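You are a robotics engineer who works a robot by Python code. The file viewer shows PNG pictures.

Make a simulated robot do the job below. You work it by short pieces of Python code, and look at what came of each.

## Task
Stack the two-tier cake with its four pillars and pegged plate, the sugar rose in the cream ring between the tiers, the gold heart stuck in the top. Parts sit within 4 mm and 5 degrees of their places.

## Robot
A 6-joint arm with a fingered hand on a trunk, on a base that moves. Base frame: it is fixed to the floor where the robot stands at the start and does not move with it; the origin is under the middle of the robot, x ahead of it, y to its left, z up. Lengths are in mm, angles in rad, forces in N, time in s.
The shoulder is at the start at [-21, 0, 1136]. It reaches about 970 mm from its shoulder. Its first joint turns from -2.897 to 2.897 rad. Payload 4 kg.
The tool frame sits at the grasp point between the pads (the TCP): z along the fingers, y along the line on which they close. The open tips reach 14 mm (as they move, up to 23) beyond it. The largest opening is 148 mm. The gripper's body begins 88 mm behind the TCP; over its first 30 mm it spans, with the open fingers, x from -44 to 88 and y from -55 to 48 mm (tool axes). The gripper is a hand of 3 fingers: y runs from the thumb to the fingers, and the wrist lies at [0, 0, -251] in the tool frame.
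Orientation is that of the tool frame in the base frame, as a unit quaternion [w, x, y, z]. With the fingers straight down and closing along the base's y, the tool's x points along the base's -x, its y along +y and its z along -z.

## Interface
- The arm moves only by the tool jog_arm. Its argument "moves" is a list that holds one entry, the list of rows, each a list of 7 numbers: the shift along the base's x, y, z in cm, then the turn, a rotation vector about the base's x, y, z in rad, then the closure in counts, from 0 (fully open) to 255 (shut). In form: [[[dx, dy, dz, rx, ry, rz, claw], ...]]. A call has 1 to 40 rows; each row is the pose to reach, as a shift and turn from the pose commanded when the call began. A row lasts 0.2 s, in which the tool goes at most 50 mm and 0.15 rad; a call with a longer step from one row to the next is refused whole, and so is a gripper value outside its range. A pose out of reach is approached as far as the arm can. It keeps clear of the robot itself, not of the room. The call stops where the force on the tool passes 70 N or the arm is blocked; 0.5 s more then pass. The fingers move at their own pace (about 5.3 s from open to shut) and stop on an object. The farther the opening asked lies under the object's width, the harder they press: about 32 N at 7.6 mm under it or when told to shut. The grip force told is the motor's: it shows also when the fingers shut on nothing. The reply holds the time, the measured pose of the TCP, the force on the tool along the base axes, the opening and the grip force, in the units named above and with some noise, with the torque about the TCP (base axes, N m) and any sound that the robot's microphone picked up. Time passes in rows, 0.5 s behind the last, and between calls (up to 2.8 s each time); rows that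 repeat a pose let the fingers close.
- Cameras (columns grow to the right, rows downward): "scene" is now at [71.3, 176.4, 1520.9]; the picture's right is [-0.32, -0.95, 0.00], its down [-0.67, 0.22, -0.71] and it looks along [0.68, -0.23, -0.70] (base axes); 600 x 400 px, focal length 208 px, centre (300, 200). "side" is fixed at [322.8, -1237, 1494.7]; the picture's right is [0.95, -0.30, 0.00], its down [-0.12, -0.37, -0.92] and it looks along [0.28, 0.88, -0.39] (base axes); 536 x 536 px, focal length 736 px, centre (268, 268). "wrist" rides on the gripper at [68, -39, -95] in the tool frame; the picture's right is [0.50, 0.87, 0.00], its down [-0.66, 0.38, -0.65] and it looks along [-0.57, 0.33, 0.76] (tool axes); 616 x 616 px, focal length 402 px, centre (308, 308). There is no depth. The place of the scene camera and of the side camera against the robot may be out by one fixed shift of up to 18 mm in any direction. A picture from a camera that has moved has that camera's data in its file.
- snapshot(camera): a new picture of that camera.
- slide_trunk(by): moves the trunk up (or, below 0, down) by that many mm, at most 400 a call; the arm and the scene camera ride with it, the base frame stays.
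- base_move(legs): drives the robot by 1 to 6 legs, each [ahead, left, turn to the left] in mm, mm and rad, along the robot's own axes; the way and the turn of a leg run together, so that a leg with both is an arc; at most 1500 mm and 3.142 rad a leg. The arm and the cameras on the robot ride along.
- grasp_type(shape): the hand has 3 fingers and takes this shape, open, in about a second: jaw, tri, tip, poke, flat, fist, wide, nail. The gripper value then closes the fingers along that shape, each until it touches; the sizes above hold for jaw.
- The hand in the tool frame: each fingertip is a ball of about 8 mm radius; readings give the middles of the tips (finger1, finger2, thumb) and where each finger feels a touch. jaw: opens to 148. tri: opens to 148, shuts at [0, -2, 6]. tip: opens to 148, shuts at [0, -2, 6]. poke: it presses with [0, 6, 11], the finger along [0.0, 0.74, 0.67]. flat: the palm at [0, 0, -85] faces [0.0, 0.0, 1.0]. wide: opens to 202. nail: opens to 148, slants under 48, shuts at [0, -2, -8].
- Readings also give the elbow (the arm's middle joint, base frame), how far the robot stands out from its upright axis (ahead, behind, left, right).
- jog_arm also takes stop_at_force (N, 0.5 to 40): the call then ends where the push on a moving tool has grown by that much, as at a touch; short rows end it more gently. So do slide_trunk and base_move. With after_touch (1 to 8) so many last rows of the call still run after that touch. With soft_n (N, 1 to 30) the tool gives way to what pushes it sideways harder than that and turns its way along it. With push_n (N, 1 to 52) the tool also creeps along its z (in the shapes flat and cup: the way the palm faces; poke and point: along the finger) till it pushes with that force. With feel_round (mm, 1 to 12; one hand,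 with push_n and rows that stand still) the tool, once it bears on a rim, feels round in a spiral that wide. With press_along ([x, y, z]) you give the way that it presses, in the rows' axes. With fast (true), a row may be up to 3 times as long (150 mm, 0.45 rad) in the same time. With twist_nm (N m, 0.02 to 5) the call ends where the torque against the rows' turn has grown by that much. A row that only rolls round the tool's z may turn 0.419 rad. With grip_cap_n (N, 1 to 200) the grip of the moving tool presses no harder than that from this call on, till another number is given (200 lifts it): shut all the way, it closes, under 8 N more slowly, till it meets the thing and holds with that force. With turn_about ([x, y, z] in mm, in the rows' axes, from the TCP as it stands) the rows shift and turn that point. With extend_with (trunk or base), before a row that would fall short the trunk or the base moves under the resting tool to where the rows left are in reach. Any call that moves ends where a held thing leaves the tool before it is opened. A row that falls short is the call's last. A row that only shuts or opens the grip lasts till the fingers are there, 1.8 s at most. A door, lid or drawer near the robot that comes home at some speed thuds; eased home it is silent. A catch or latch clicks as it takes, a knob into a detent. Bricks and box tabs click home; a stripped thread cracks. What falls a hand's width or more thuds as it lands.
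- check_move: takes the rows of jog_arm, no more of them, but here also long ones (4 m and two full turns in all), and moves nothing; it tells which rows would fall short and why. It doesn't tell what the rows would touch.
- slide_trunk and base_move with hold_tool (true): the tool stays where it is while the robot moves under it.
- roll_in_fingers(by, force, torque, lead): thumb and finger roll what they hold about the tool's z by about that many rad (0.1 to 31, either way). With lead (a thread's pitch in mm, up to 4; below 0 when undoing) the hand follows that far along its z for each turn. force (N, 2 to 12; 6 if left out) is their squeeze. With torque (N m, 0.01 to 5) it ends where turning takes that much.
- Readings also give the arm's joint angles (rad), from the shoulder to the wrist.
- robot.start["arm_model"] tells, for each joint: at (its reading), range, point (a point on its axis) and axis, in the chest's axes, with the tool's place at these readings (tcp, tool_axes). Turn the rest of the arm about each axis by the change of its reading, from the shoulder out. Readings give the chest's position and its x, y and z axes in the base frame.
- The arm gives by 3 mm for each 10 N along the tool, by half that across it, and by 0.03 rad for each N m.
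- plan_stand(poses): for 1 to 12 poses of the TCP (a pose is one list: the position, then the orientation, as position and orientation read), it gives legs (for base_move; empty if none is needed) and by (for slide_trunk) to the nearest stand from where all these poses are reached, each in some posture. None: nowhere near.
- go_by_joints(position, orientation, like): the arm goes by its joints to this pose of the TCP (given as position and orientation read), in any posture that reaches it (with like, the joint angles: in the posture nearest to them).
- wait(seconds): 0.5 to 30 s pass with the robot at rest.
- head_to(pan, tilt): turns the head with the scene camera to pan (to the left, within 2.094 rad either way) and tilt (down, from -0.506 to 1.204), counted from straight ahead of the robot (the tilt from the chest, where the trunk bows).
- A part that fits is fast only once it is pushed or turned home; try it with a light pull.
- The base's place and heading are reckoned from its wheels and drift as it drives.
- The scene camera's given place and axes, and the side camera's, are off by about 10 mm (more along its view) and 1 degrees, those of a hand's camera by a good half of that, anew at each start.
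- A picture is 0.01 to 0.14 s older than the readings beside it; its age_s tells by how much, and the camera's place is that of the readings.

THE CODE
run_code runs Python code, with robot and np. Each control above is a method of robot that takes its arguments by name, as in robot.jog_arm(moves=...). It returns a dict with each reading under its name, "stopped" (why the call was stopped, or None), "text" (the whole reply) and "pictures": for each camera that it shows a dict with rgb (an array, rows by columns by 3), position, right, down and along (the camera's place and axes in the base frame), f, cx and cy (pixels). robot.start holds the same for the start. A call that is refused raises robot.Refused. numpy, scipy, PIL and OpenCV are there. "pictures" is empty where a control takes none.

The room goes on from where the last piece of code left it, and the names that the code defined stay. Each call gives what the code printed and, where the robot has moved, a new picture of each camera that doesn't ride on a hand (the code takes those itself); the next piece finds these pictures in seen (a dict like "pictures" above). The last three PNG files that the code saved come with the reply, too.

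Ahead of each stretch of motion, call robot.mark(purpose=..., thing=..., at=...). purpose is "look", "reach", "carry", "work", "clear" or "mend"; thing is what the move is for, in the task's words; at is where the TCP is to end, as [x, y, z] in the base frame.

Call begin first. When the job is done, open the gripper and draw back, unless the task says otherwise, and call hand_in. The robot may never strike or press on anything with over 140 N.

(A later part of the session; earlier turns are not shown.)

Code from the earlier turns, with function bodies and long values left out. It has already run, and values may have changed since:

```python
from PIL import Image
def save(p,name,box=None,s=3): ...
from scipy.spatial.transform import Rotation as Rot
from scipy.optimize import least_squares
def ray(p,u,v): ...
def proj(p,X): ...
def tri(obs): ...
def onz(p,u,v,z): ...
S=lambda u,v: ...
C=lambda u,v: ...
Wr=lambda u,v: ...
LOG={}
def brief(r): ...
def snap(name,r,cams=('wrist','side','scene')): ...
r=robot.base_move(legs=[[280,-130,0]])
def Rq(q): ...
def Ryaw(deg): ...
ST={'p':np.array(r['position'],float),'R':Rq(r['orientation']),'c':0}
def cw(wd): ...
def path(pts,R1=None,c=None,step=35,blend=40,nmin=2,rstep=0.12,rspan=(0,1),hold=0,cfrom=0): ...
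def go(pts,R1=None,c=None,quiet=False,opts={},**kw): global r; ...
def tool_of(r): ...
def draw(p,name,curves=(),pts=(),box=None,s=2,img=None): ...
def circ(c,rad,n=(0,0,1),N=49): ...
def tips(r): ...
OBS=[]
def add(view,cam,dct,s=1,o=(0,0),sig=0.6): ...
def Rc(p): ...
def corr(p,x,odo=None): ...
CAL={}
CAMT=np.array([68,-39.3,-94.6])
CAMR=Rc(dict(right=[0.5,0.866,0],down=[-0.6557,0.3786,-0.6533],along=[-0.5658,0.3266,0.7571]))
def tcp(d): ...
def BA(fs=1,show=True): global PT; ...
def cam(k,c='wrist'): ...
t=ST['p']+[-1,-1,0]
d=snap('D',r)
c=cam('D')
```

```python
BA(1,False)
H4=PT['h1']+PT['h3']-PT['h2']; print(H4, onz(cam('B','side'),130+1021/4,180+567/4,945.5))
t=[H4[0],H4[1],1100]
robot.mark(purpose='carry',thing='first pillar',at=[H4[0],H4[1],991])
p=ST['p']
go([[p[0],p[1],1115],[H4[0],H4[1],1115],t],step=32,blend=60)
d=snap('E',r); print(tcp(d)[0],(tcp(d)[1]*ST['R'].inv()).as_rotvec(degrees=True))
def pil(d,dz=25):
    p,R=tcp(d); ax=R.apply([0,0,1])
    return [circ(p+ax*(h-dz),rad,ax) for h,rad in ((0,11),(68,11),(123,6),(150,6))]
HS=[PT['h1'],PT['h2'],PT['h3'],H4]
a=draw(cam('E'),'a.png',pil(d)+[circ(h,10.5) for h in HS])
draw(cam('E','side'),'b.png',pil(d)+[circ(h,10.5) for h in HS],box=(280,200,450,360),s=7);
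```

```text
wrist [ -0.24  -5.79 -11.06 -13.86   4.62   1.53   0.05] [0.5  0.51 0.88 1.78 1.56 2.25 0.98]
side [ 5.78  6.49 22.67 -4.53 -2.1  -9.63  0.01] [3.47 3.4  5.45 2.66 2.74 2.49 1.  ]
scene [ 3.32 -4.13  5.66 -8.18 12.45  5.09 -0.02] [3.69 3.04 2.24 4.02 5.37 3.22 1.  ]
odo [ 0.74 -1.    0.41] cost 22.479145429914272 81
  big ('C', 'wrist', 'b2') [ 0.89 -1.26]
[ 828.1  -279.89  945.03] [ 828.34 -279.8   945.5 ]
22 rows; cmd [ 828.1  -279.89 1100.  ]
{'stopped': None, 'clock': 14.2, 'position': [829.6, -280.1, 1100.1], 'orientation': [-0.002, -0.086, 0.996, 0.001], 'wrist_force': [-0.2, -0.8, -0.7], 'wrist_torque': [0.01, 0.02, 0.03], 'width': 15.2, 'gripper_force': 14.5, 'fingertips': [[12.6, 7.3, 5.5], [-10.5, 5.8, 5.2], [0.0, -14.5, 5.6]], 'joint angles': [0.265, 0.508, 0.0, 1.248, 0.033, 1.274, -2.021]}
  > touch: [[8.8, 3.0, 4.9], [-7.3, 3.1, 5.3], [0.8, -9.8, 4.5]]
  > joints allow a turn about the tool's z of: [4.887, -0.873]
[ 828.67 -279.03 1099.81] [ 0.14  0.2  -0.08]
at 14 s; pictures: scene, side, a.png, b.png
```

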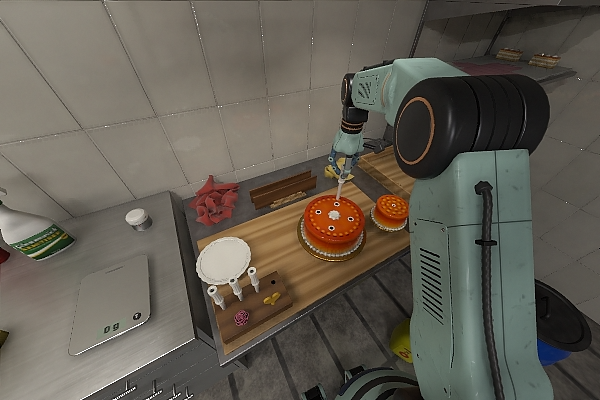

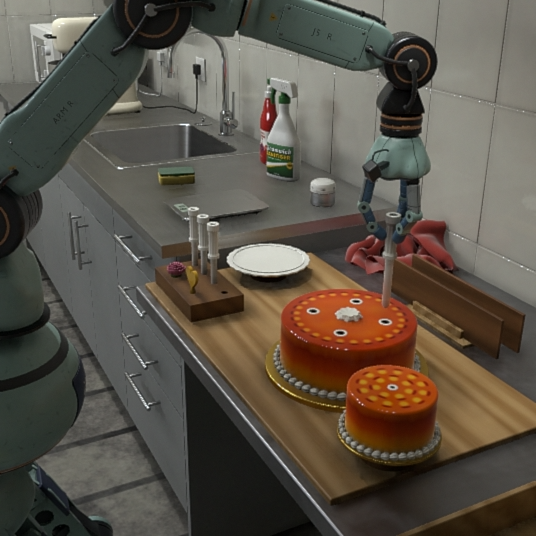

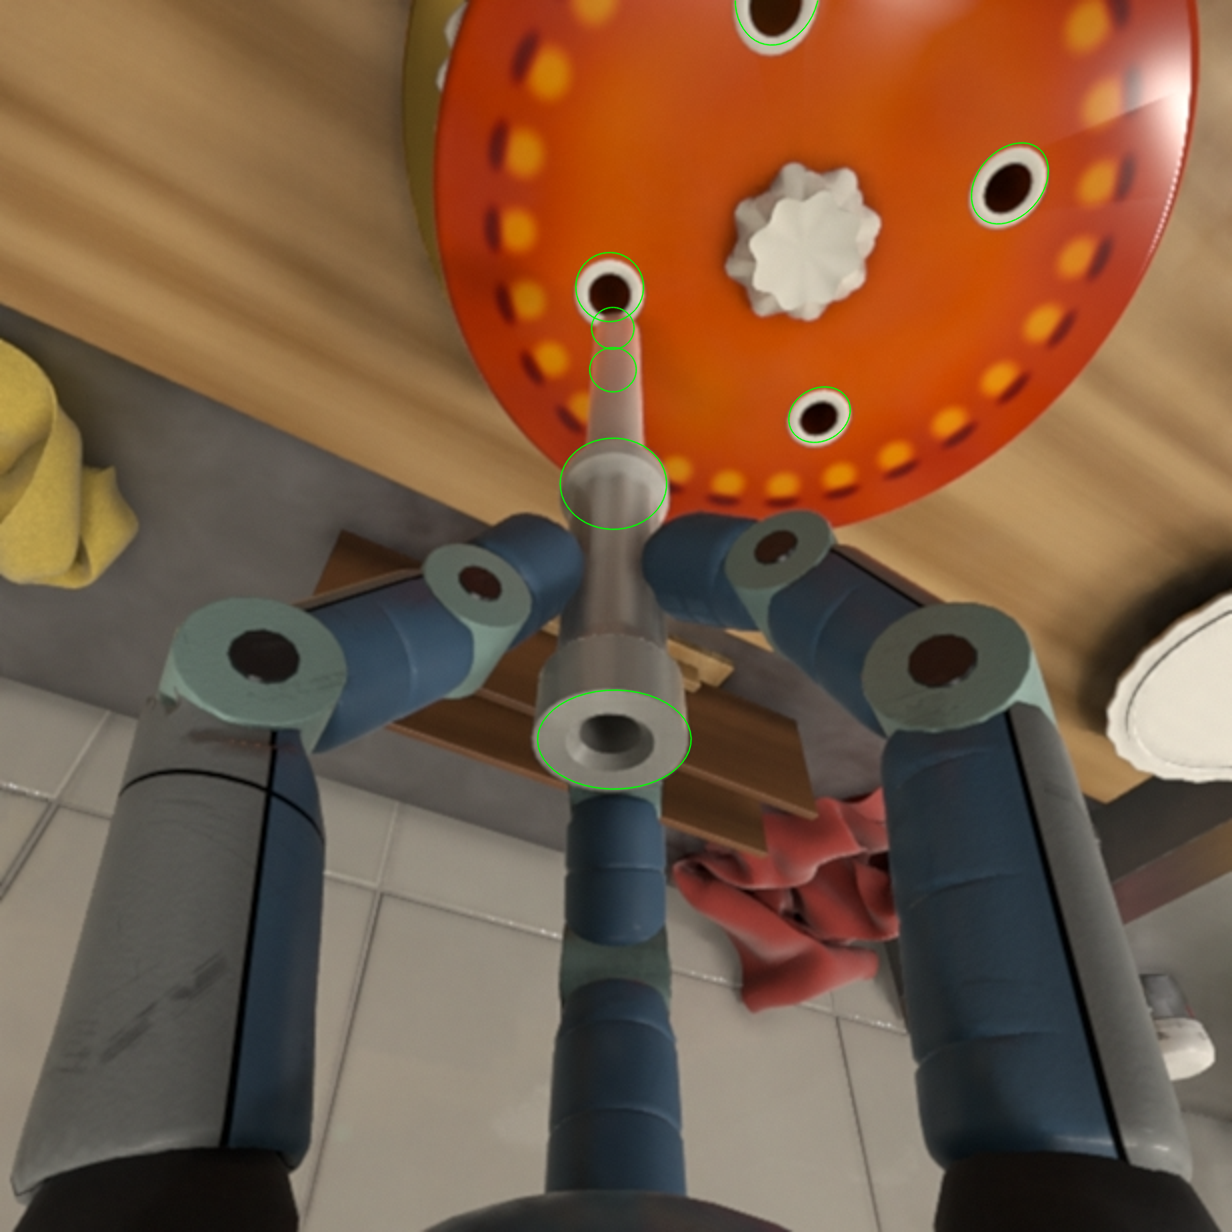

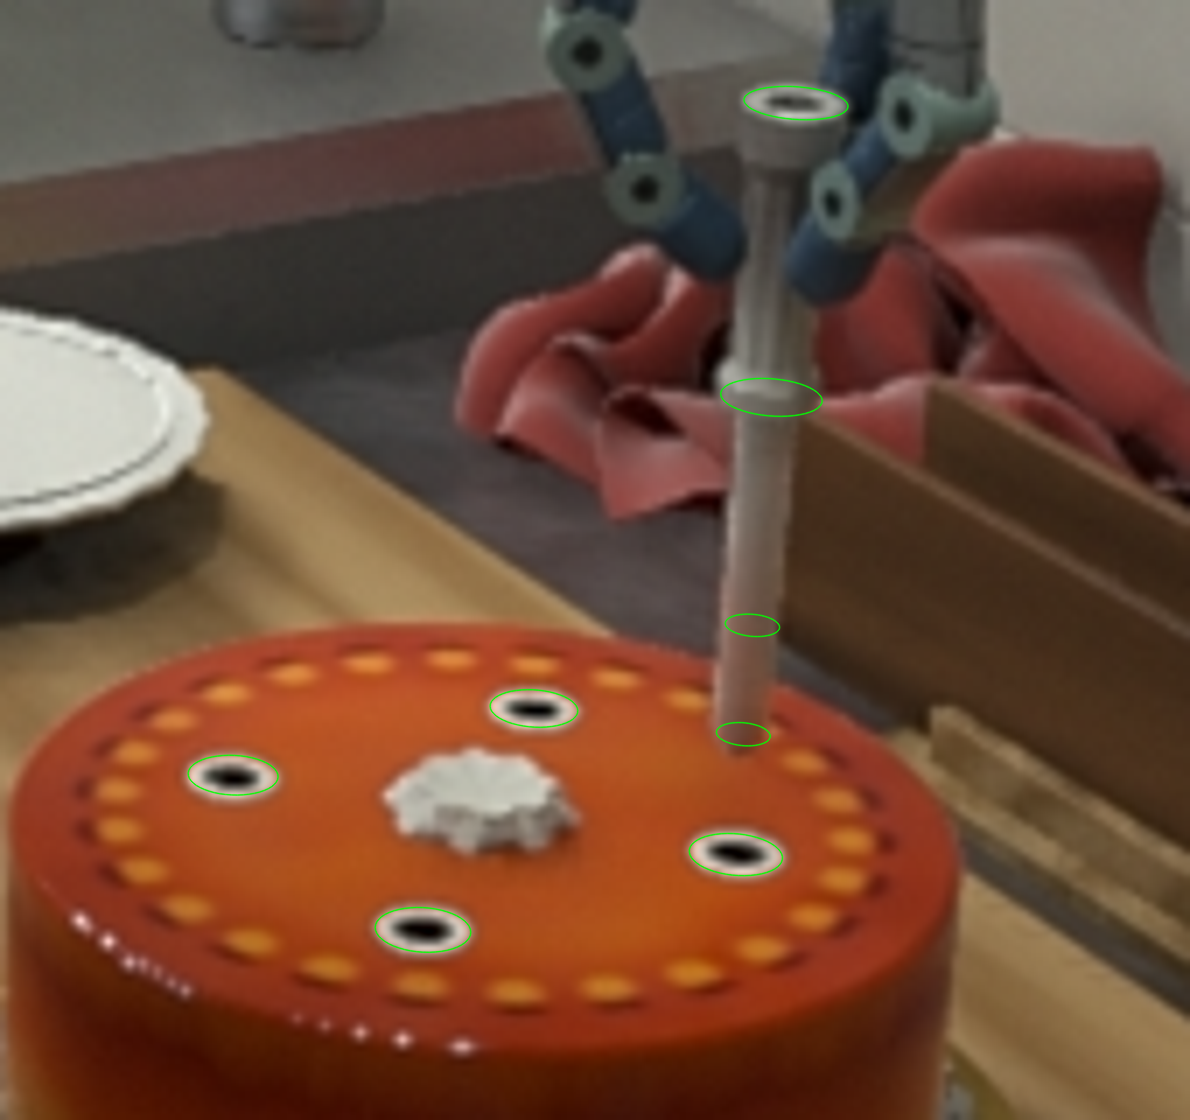

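```python
from scipy.ndimage import map_coordinates, gaussian_filter
def fitcirc(p,c0,rad,chan=lambda a:a[...,2],sign=-1,w=2.5,n=(0,0,1),freer=True,N=72,thr=0.35):
    # edge points along radial lines in the circle's plane; returns centre on that plane
    g=gaussian_filter(chan(p['rgb'].astype(float)),0.6); c=np.array(c0,float)
    for it in range(3):
        U=circ([0,0,0],1,n,N+1)[:-1]; rs=np.linspace(rad-w,rad+w,41)
        uv=proj(p,c+U[:,None,:]*rs[None,:,None])
        ok=((uv>1)&(uv<np.array(g.shape[::-1])-1)).all((1,2))
        I=map_coordinates(g,[uv[...,1]-0.5,uv[...,0]-0.5],order=3,mode='nearest'); G=sign*np.gradient(I,axis=1)
        j=G.argmax(1); m=G.max(1); ok&=(m>thr*np.percentile(m[ok],85))&(j>0)&(j<40)
        E=(c+U*rs[j][:,None])[ok]; a,b=U[0],U[N//4]
        s=least_squares(lambda x:np.r_[np.linalg.norm(E-c-a*x[0]-b*x[1],axis=1)-x[2],(x[2]-rad)*(0.1 if freer else 100)],[0,0,rad],loss='cauchy',f_scale=0.25)
        c=c+a*s.x[0]+b*s.x[1]; rad=s.x[2] if freer else rad
    return c,round(float(rad),2),int((np.abs(s.fun)<0.4).sum())
for v,ns in (('E',['h1','h2','h4']),('A',['h1','h2'])):
    for n in ns:
        c,rad,k=fitcirc(cam(v),H4 if n=='h4' else PT[n],10.5); uv=proj(cam(v),c); print(v,n,c,rad,k,uv*2)
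        OBS[:]=[o for o in OBS if o[:3]!=(v,'wrist',n)]; add(v,'wrist',{n:uv},sig=0.3)
for v,ns in (('C',['p3','p4']),('B',['p4'])):
    for n in ns:
        c,rad,k=fitcirc(cam(v),PT[n],11,w=1.2); uv=proj(cam(v),c); print(v,n,c,rad,k,uv*2)
add('E','wrist',dict(h3=(776,9),bf=(1108,802)),2,sig=1)
add('E','wrist',dict(e4=(610,737)),2); add('E','side',dict(e4=(792,103)),7,(280,200),sig=0.4)
BA(1)
p,R=tcp(LOG['E']); print(R.inv().apply(PT['e4']-p))
a=draw(cam('E'),'a.png',box=(270,115,345,215),s=10)
```

```text
E h1 [ 815.71 -195.66  945.45] 10.8 73 [818.99 419.01]
E h2 [ 733.06 -210.    945.76] 10.68 73 [1007.89  189.1 ]
E h4 [ 829.83 -278.44  945.03] 10.73 60 [609.69 295.43]
A h1 [ 814.93 -196.48  945.45] 10.86 73 [275.   551.47]
A h2 [ 732.09 -210.39  945.76] 10.73 73 [292.81 390.21]
C p3 [ 632.98   71.62 1009.52] 11.15 58 [874.52 837.6 ]
C p4 [ 641.87   22.96 1008.93] 11.14 37 [611.67 739.33]
B p4 [ 641.2    22.74 1008.93] 11.12 65 [622.29 418.33]
wrist [ -0.24  -5.89 -11.16 -15.02   6.3   -1.4    0.46] [0.49 0.47 0.84 1.32 1.16 0.95 0.99]
side [  9.44   7.44  22.52  -3.56  -4.83 -12.18   0.03] [3.04 2.76 2.67 2.25 2.42 1.87 1.  ]
scene [ 4.92 -3.33  6.16 -6.99  8.61  3.27  0.  ] [3.31 3.01 2.06 3.94 4.38 2.86 1.  ]
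odo [ 0.24 -2.11  0.34] cost 27.672922675723697 89
b2 [674.47   4.56 886.6 ] [0.7  0.68 1.06]
b3 [532.59 179.36 887.44] [0.59 0.98 1.14]
bc [512.84 186.27 850.62] [0.79 1.31 1.71]
bf [901.14 255.44 852.64] [1.61 2.25 1.91]
bn [567.53 -15.23 886.27] [0.66 0.82 1.01]
cf [558.6  241.93 909.52] [2.34 3.27 2.88]
cw [1165.06  350.14  909.22] [4.62 3.51 2.33]
e4 [ 826.96 -281.13 1126.08] [1.12 1.12 1.29]
h1 [ 815.48 -195.59  945.65] [0.54 0.66 0.81]
h2 [ 732.89 -209.9   945.4 ] [0.53 0.64 0.72]
h3 [ 747.49 -292.4   945.  ] [0.64 0.78 1.02]
h4 [ 829.86 -278.24  945.29] [0.62 0.69 1.28]
p1 [ 614.73  170.22 1009.88] [1.   1.47 1.25]
p2 [ 623.55  121.24 1009.95] [0.94 1.02 1.01]
p3 [ 632.07   71.58 1009.7 ] [0.63 0.89 0.81]
p4 [ 640.56   22.44 1009.09] [0.59 0.64 0.77]
sm [ 747.28 -471.59  954.94] [1.16 1.78 1.55]
t1 [1192.77  274.4   907.85] [9.06 4.77 3.56]
  big ('A', 'wrist', 'h3') [1.35 2.56]
  big ('C', 'wrist', 'b2') [ 0.89 -1.23]
[  2.13  -1.69 -26.26]
at 14 s; pictures: a.png
```

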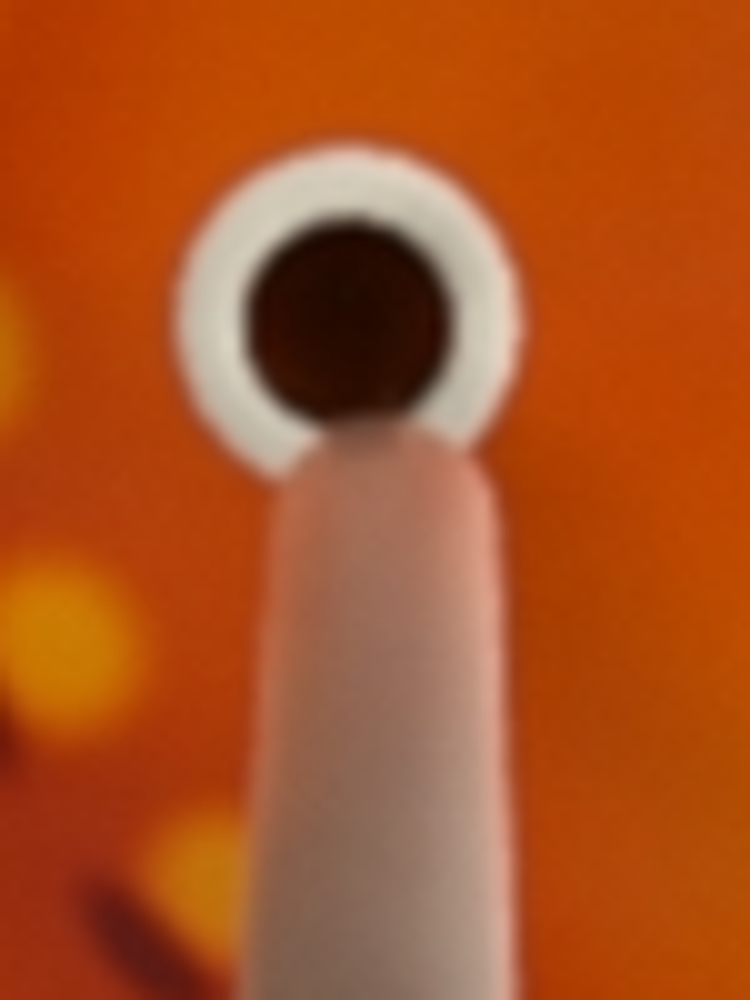

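```python
t=ST['p']+[1.6,-1.4,0]
robot.mark(purpose='work',thing='first pillar',at=[t[0],t[1],986])
go([[t[0],t[1],1085],[t[0],t[1],986]],step=22,blend=5,opts=dict(stop_at_force=6))
d=snap('F',r); print(tcp(d)[0],(tcp(d)[1]*ST['R'].inv()).as_rotvec(degrees=True))
HS=[PT[k] for k in ('h1','h2','h3','h4')]
a=draw(cam('F'),'a.png',pil(d)[:2]+[circ(h,10.5) for h in HS],box=(150,0,616,450),s=2.5)
draw(cam('F','side'),'b.png',box=(280,200,450,360),s=6);
```

```text
8 rows; cmd [ 829.6 -281.2  990.1]
{'stopped': "stopped in row 8: the force on the tool changed by as much as was asked; the commanded pose now lies on the row's line, as far along as the tool got", 'clock': 19.6, 'position': [829.6, -281.2, 990.1], 'orientation': [-0.001, -0.086, 0.996, 0.0], 'wrist_force': [-0.4, 0.0, 0.7], 'wrist_torque': [-0.01, 0.01, 0.03], 'width': 15.1, 'gripper_force': 17.8, 'fingertips': [[12.4, 7.4, 5.6], [-10.5, 5.8, 5.2], [0.0, -14.5, 5.6]], 'joint angles': [0.262, 0.613, 0.0, 1.393, 0.037, 1.021, -2.025]}
  > touch: [[9.3, 3.6, 5.0], [-7.1, 2.7, 4.6], [1.2, -9.9, 5.2]]
  > joints allow a turn about the tool's z of: [4.887, -0.873]
  > stopped in row 8: the force on the tool changed by as much as was asked; the commanded pose now lies on the row's line, as far along as the tool got
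[ 830.45 -281.12  988.71] [ 0.07  0.15 -0.05]
at 20 s; pictures: scene, side, a.png, b.png
```

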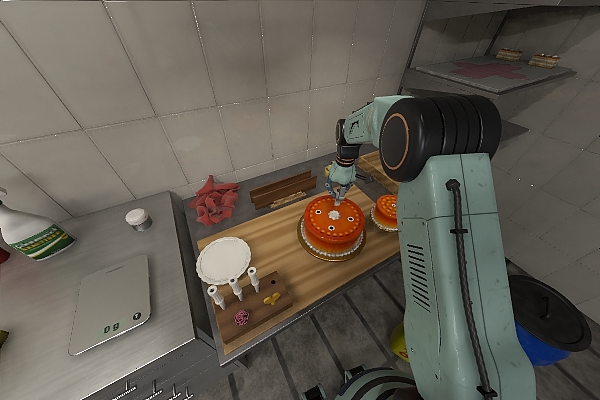

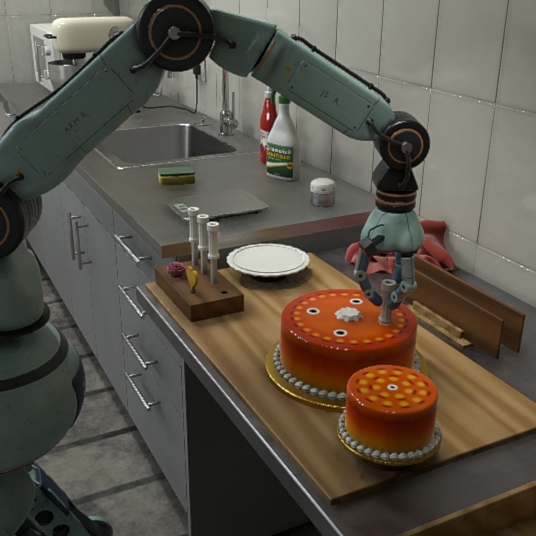

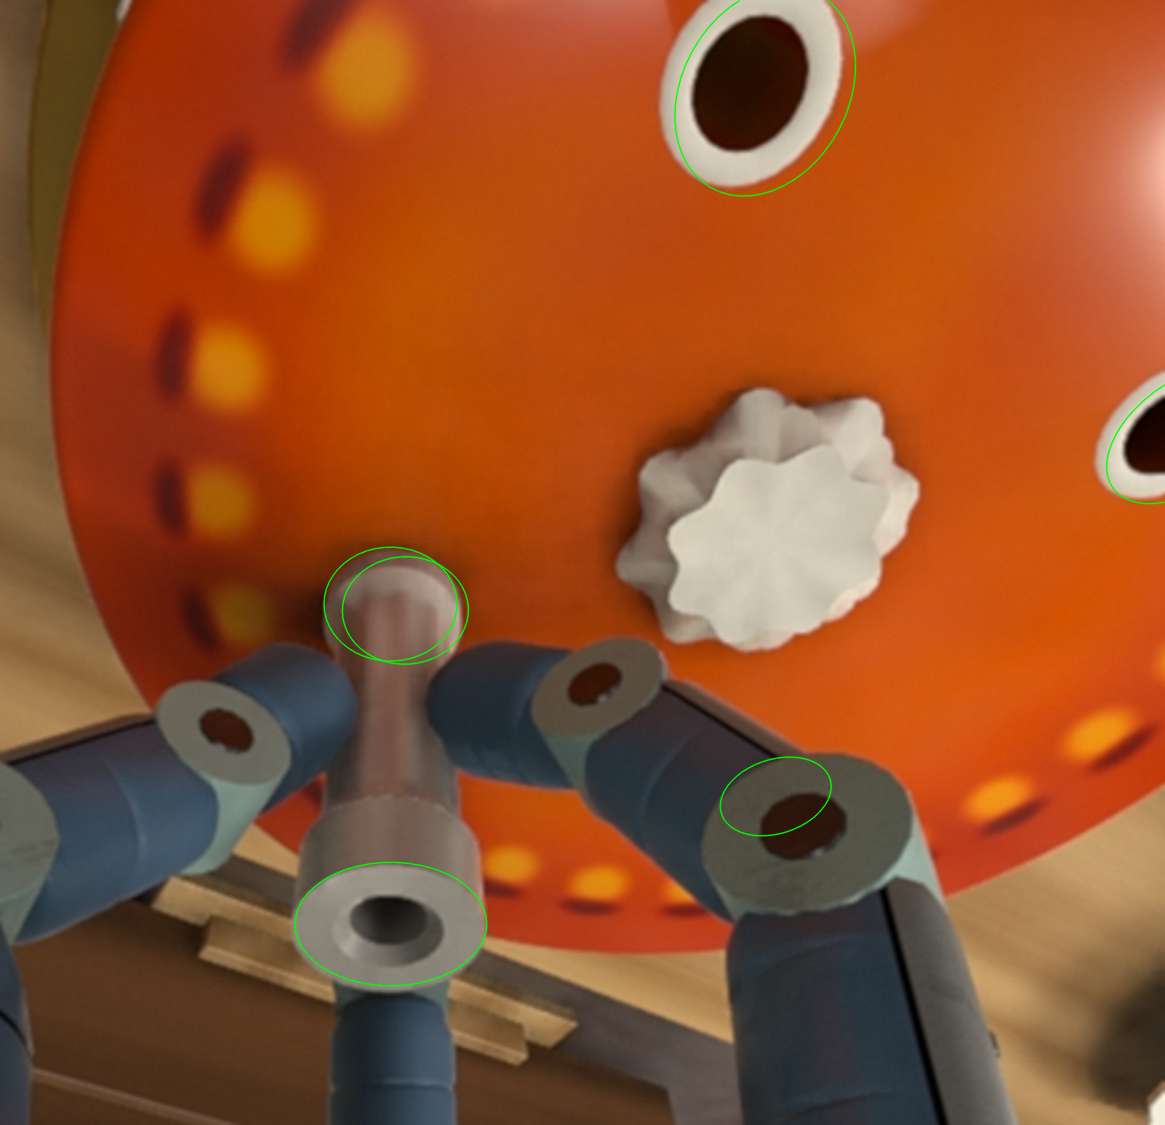

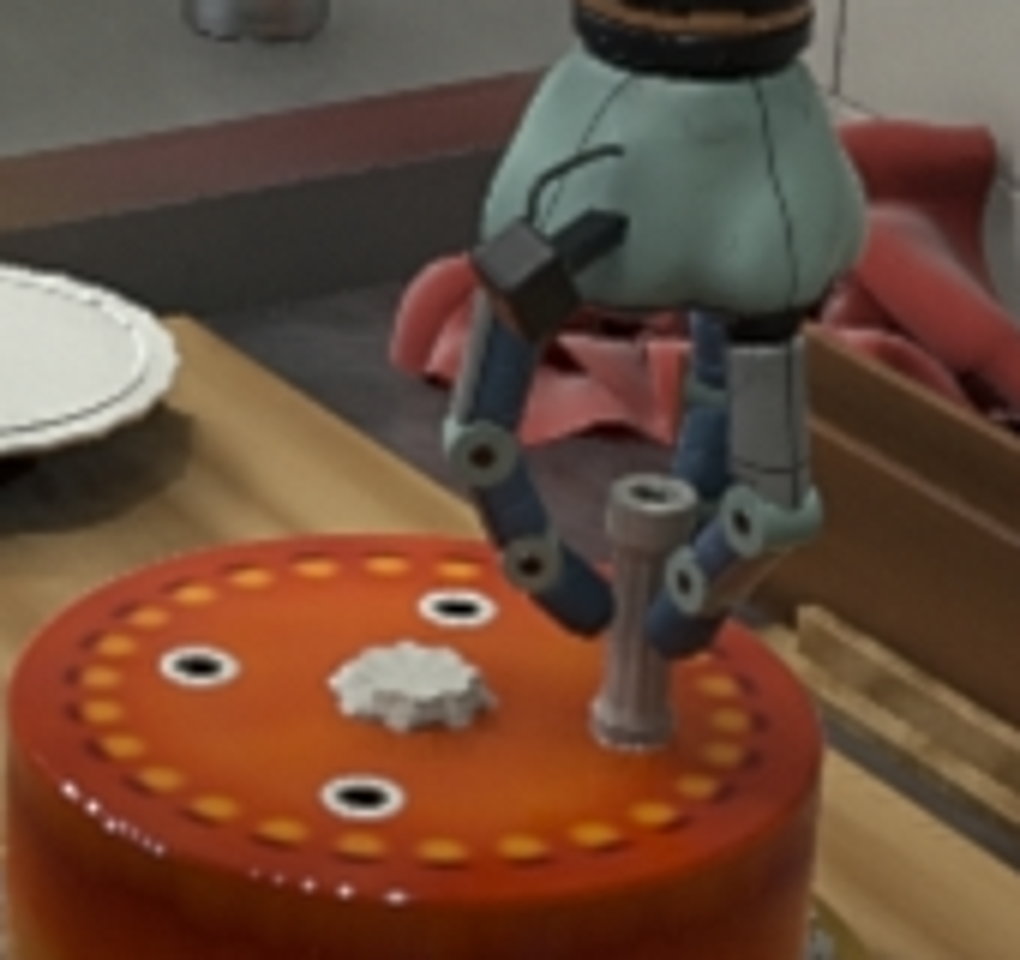

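```python
for v in 'BEF':
    print(v,[fitcirc(cam(v,'side'),PT[n],10.7,w=3)[0][:2] for n in ('h1','h2','h3')])
ST['p']=tcp(LOG['F'])[0]
t=ST['p']+[0,0,-6]
robot.mark(purpose='work',thing='first pillar',at=list(t))
go([t],nmin=4,opts=dict(stop_at_force=12))
d=snap('G',r); print(tcp(d)[0],(tcp(d)[1]*ST['R'].inv()).as_rotvec(degrees=True))
a=draw(cam('G'),'a.png',pil(d)[:2]+[circ(h,10.5) for h in HS],box=(150,0,616,450),s=2.5)
Image.fromarray(np.hstack([draw(cam(k,'side'),None,box=(360,270,410,340),s=12) for k in 'FG'])).save('b.png')
```

```text
B [array([ 815.14, -196.31]), array([ 732.35, -210.49]), array([ 746.86, -292.85])]
E [array([ 815.19, -196.27]), array([ 732.34, -210.57]), array([ 746.85, -292.88])]
F [array([ 815.12, -196.27]), array([ 732.23, -210.32]), array([ 746.9 , -292.86])]
4 rows; cmd [ 830.45 -281.12  982.71]
{'stopped': None, 'clock': 20.7, 'position': [829.7, -280.5, 988.2], 'orientation': [0.0, -0.086, 0.996, -0.001], 'wrist_force': [-0.3, -0.1, 11.7], 'wrist_torque': [-0.04, -0.01, 0.0], 'width': 16.0, 'gripper_force': 19.9, 'fingertips': [[12.4, 7.4, 5.6], [-10.5, 5.8, 5.2], [0.0, -14.5, 5.6]], 'joint angles': [0.26, 0.613, 0.0, 1.398, 0.035, 1.014, -2.025]}
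  > touch: [[8.9, 2.9, 5.1], [-7.1, 2.3, 4.7], [1.5, -9.8, 5.7]]
  > joints allow a turn about the tool's z of: [4.887, -0.873]
[ 828.77 -279.53  988.07] [-0.05 -0.11 -0.06]
at 21 s; pictures: scene, side, a.png, b.png
```

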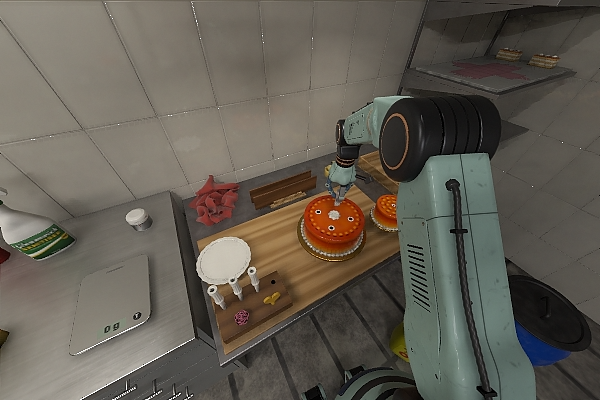

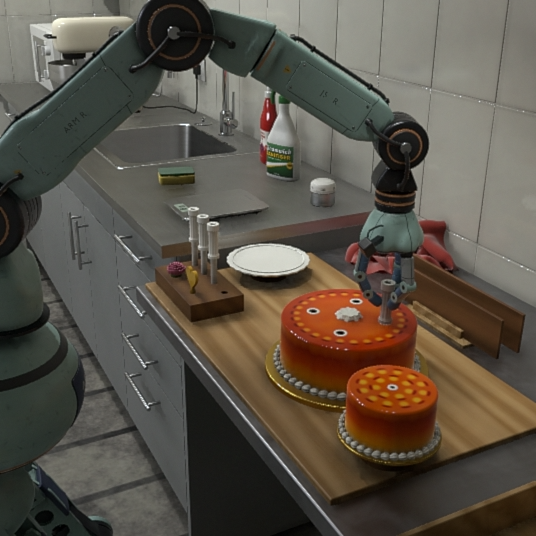

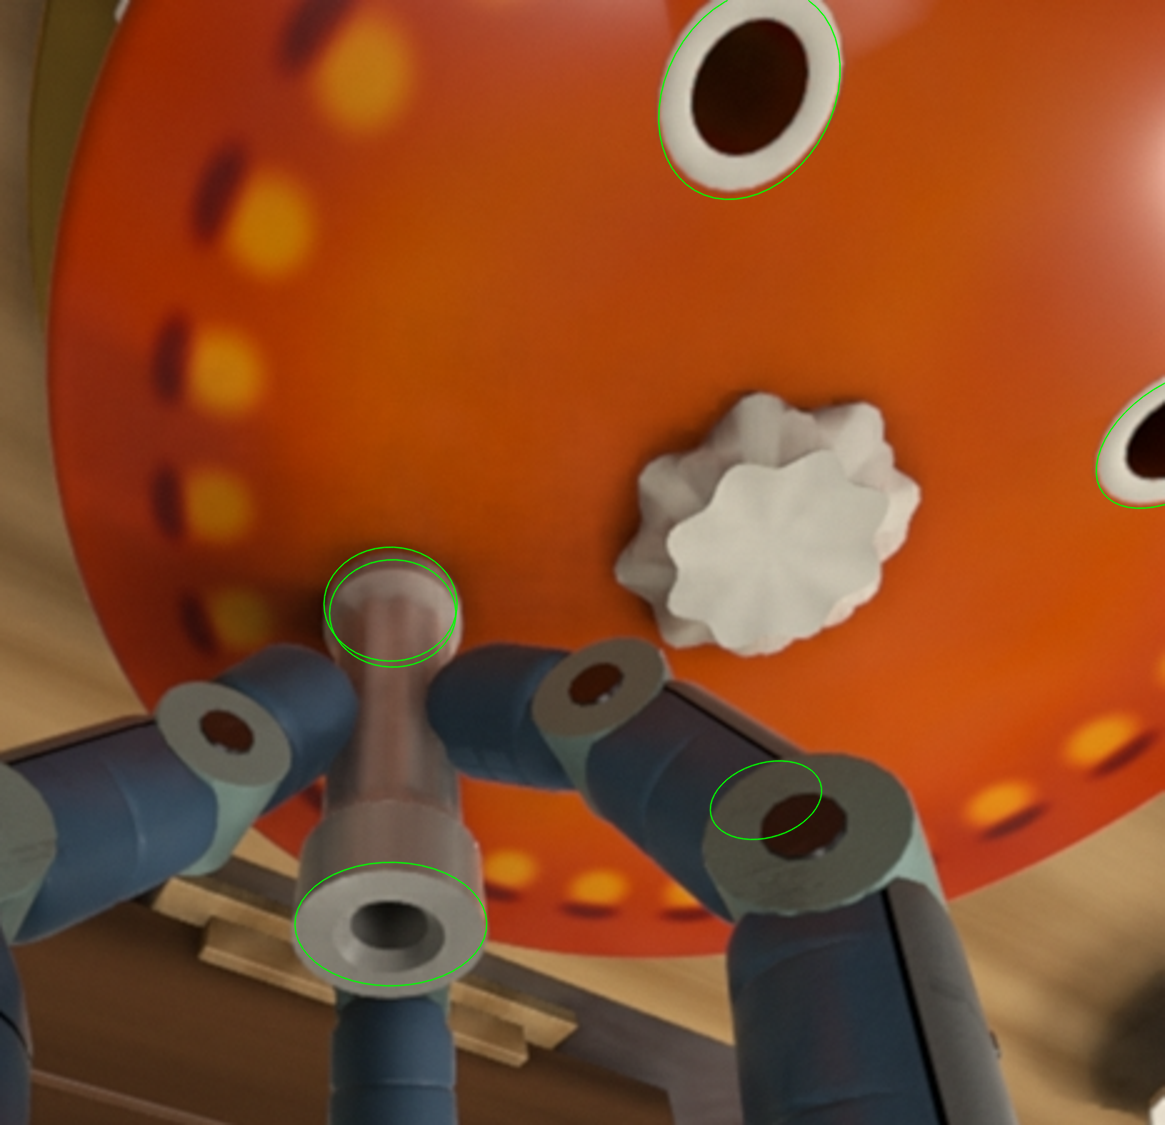

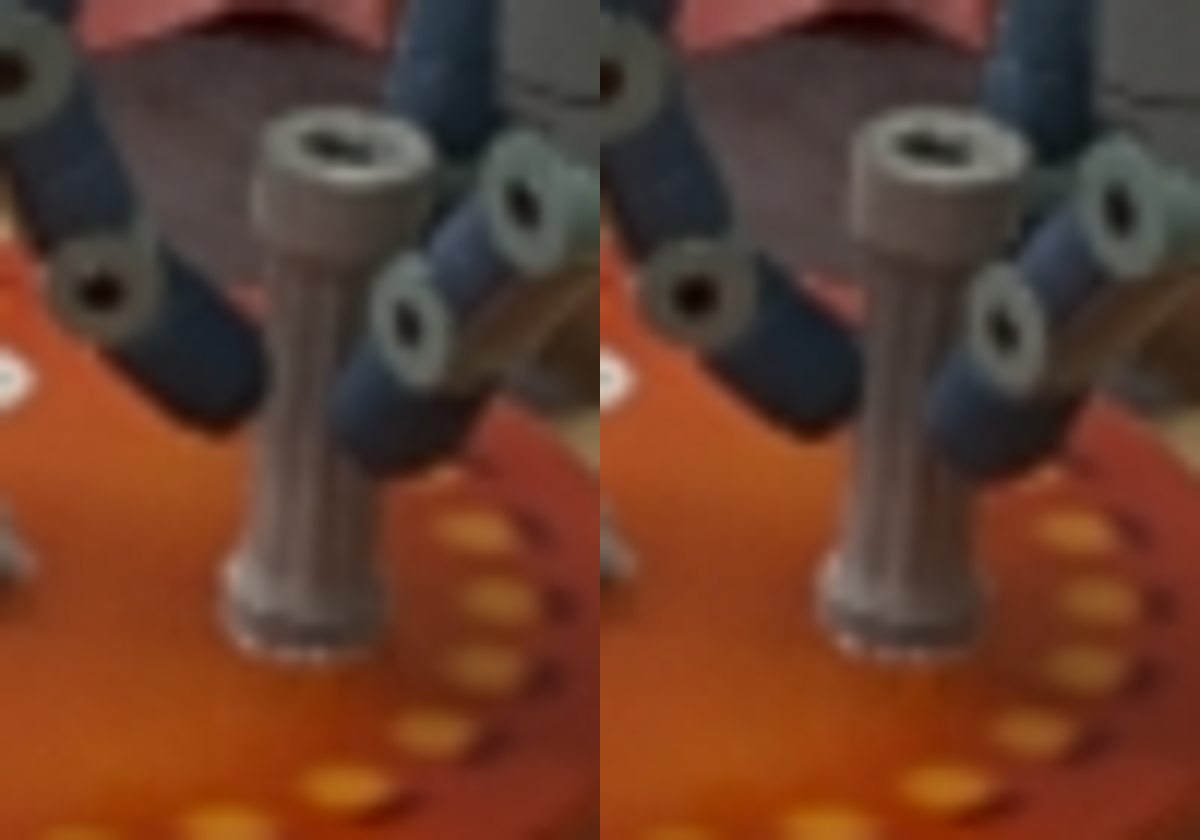

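```python
def pose(d):
    p,R=tcp(d); p2,R2=tool_of(d['r']); return (p+p2)/2,Rot.from_rotvec((R2*R.inv()).as_rotvec()/2)*R
def rep(d): p,R=pose(d); print('pose',p,'err',p-ST['p'],(R*ST['R'].inv()).as_rotvec(degrees=True))
def raw(rows,**o):
    global r
    r=robot.jog_arm(moves=[[[float(x) for x in list(np.array(q[:3])/10)+[0,0,0,q[3]]] for q in rows]],**o)
    ST['p']=ST['p']+rows[-1][:3]; ST['c']=rows[-1][3]
    if r['stopped']: ST['p']=np.array(r['position'],float)
    return r
robot.mark(purpose='clear',thing='first pillar',at=[830,-280,987])
raw([[0,0,4,255],[0,0,4,cw(38)]]); print(r['stopped'],r['width'],r['wrist_force'])
assert r['width']>33
t=[PT['p3'][0]-0.6,PT['p3'][1]-0.5,985]; p=ST['p']
robot.mark(purpose='reach',thing='second pillar',at=t)
go([[p[0],p[1],1080],[t[0],t[1],1080],t],step=38,blend=45)
d=snap('H',r); rep(d)
c=cam('H')
a=draw(c,'a.png',[circ(PT[k],11) for k in ('p2','p3')]+pil(d)[1:3],box=(150,130,480,450),s=3)
print(fitcirc(c,PT['p3'],11.1,w=1.5)[0]-tcp(d)[0])
```

```text
None 36.7 [-0.7, -0.5, 0.5]
23 rows; cmd [631.47  71.08 985.  ]
{'stopped': None, 'clock': 27.1, 'position': [630.1, 71.7, 984.6], 'orientation': [-0.001, -0.086, 0.996, 0.0], 'wrist_force': [0.0, -0.2, -0.3], 'wrist_torque': [0.04, -0.01, -0.01], 'width': 36.4, 'gripper_force': 0.1, 'fingertips': [[22.6, 14.4, 5.9], [-23.3, 12.9, 5.7], [-0.3, -26.9, 6.1]], 'joint angles': [-0.517, 0.257, 0.0, 2.063, -0.089, 0.721, -1.166]}
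  > joints allow a turn about the tool's z of: [4.189, -1.745]
pose [630.89  71.22 984.66] err [-0.58  0.14 -0.34] [ 0.01  0.1  -0.11]
[ 1.24 -0.19 24.98]
at 27 s; pictures: scene, side, a.png
```

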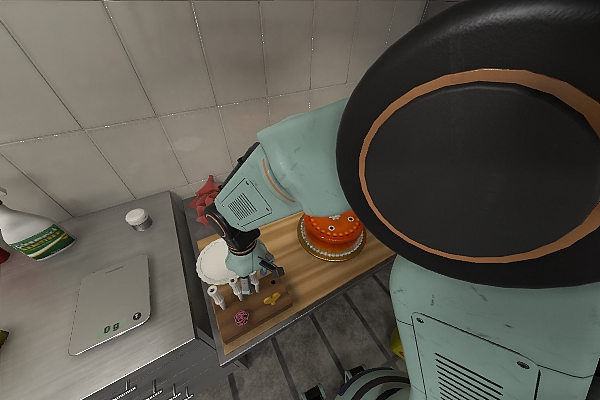

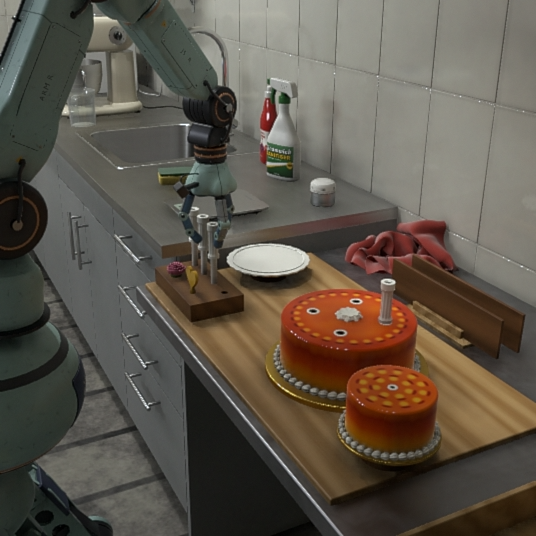

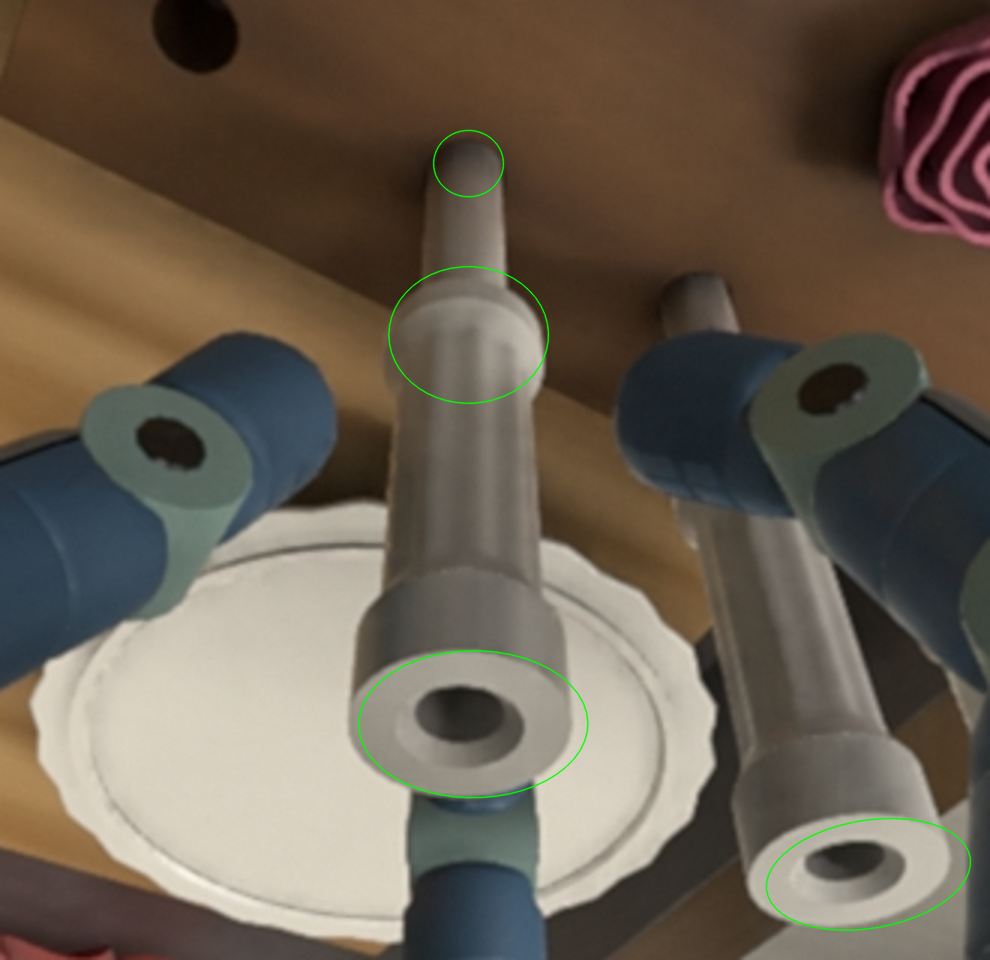

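```python
def fuse(d,pc=None,Rcmd=None):
    # put the mean of the two noisy readings (and the command) into the wrist picture's pose
    if 'raw' in d: d['wrist']=dict(d['raw'])
    d['raw']=dict(d['wrist']); p,R=pose(d)
    if pc is not None: p=(2*p+pc)/3; R=Rot.from_rotvec((Rcmd*R.inv()).as_rotvec()/3)*R
    M=(R*CAMR).as_matrix(); d['wrist'].update(position=p+R.apply(CAMT),right=M[:,0],down=M[:,1],along=M[:,2])
for k in '0AFG': fuse(LOG[k])
for k,pc in dict(B=[649.25,26.54,1065],C=[640.65,22.21,985],D=[639.65,21.21,985],E=[828.1,-279.89,1100],H=[631.47,71.08,985]).items(): fuse(LOG[k],np.array(pc),Ryaw(10))
def look(k):
    d=snap(k,r); rep(d); d['cmd']=ST['p'].copy(); fuse(d,ST['p'],ST['R']); return d
REL=fitcirc(cam('E'),PT['h4'],10.7)[0]-tcp(LOG['E'])[0]-[1.6,-1.4,0]; print('REL',REL)
t=ST['p']+[0.7,-0.8,0]
go([t],c=255,nmin=2,hold=1)
assert 13<r['width']<18
t=[*(PT['h3'][:2]+[0,-1.5]),1100]; p=ST['p']
robot.mark(purpose='carry',thing='second pillar',at=[t[0],t[1],988])
go([[p[0],p[1],1115],[t[0],t[1],1115],t],step=34,blend=60)
d=look('I')
print('shift',fitcirc(cam('I'),PT['h3'],10.7)[0]-tcp(d)[0]-REL)
a=draw(cam('I'),'a.png',pil(d)+[circ(h,10.5) for h in HS])
Image.fromarray(np.hstack([draw(cam(k),None,box=(270,115,345,215),s=8) for k in 'EI'])).save('b.png')
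draw(cam('I','side'),'c.png',pil(d)+[circ(h,10.5) for h in HS],box=(280,200,450,360),s=6);
```

```text
REL [  -0.22    2.05 -154.68]
3 rows; cmd [632.17  70.28 985.  ]
{'stopped': None, 'clock': 28.9, 'position': [630.6, 70.3, 985.9], 'orientation': [-0.001, -0.086, 0.996, 0.0], 'wrist_force': [0.5, -0.9, 0.7], 'wrist_torque': [0.02, -0.01, 0.0], 'width': 12.1, 'gripper_force': 20.1, 'fingertips': [[12.7, 6.8, 4.9], [-13.2, 7.1, 5.8], [-0.1, -11.8, 5.0]], 'joint angles': [-0.511, 0.258, 0.0, 2.063, -0.089, 0.719, -1.171]}
  > touch: [[8.6, 6.3, 4.5], [-8.0, 6.5, 4.8], [-0.5, -7.6, 4.7]]
  > joints allow a turn about the tool's z of: [4.189, -1.745]
Traceback (most recent call last):
  File "code16", line 15, in <module>
    assert 13<r['width']<18
           ^^^^^^^^^^^^^^^^
AssertionError
at 29 s; pictures: scene, side
```

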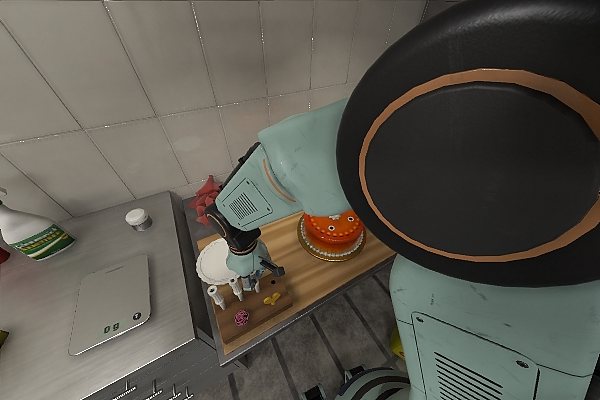

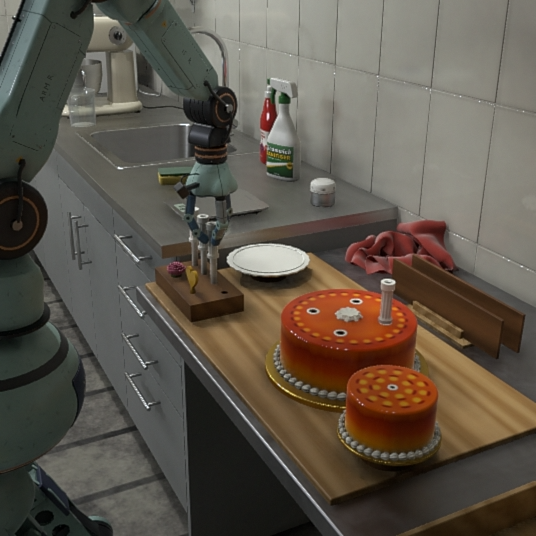

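```python
t=[*(PT['h3'][:2]+[0,-1.5]),1100]; p=ST['p']
robot.mark(purpose='carry',thing='second pillar',at=[t[0],t[1],988])
go([[p[0],p[1],1115],[t[0],t[1],1115],t],step=34,blend=60)
d=look('I')
print('shift',fitcirc(cam('I'),PT['h3'],10.7)[0]-tcp(d)[0]-REL)
a=draw(cam('I'),'a.png',pil(d)+[circ(h,10.5) for h in HS])
Image.fromarray(np.hstack([draw(cam(k),None,box=(270,115,345,215),s=8) for k in 'EI'])).save('b.png')
draw(cam('I','side'),'c.png',pil(d)+[circ(h,10.5) for h in HS],box=(280,200,450,360),s=6);
```

```text
22 rows; cmd [ 747.49 -293.9  1100.  ]
{'stopped': None, 'clock': 33.7, 'position': [746.1, -294.9, 1100.1], 'orientation': [-0.001, -0.087, 0.996, 0.001], 'wrist_force': [-0.2, -0.1, -0.5], 'wrist_torque': [0.0, 0.03, -0.01], 'width': 12.0, 'gripper_force': 19.8, 'fingertips': [[12.5, 7.7, 6.0], [-13.2, 7.1, 5.8], [-0.1, -11.8, 5.0]], 'joint angles': [0.339, 0.304, 0.0, 1.59, 0.044, 1.136, -2.101]}
  > touch: [[8.2, 6.0, 5.6], [-8.7, 5.4, 5.9], [-0.1, -6.8, 4.8]]
  > joints allow a turn about the tool's z of: [5.061, -0.873]
pose [ 746.12 -293.69 1099.51] err [-1.37  0.21 -0.49] [ 0.1   0.14 -0.03]
shift [ 1.45 -1.32  0.  ]
at 34 s; pictures: scene, side, a.png, b.png, c.png
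```

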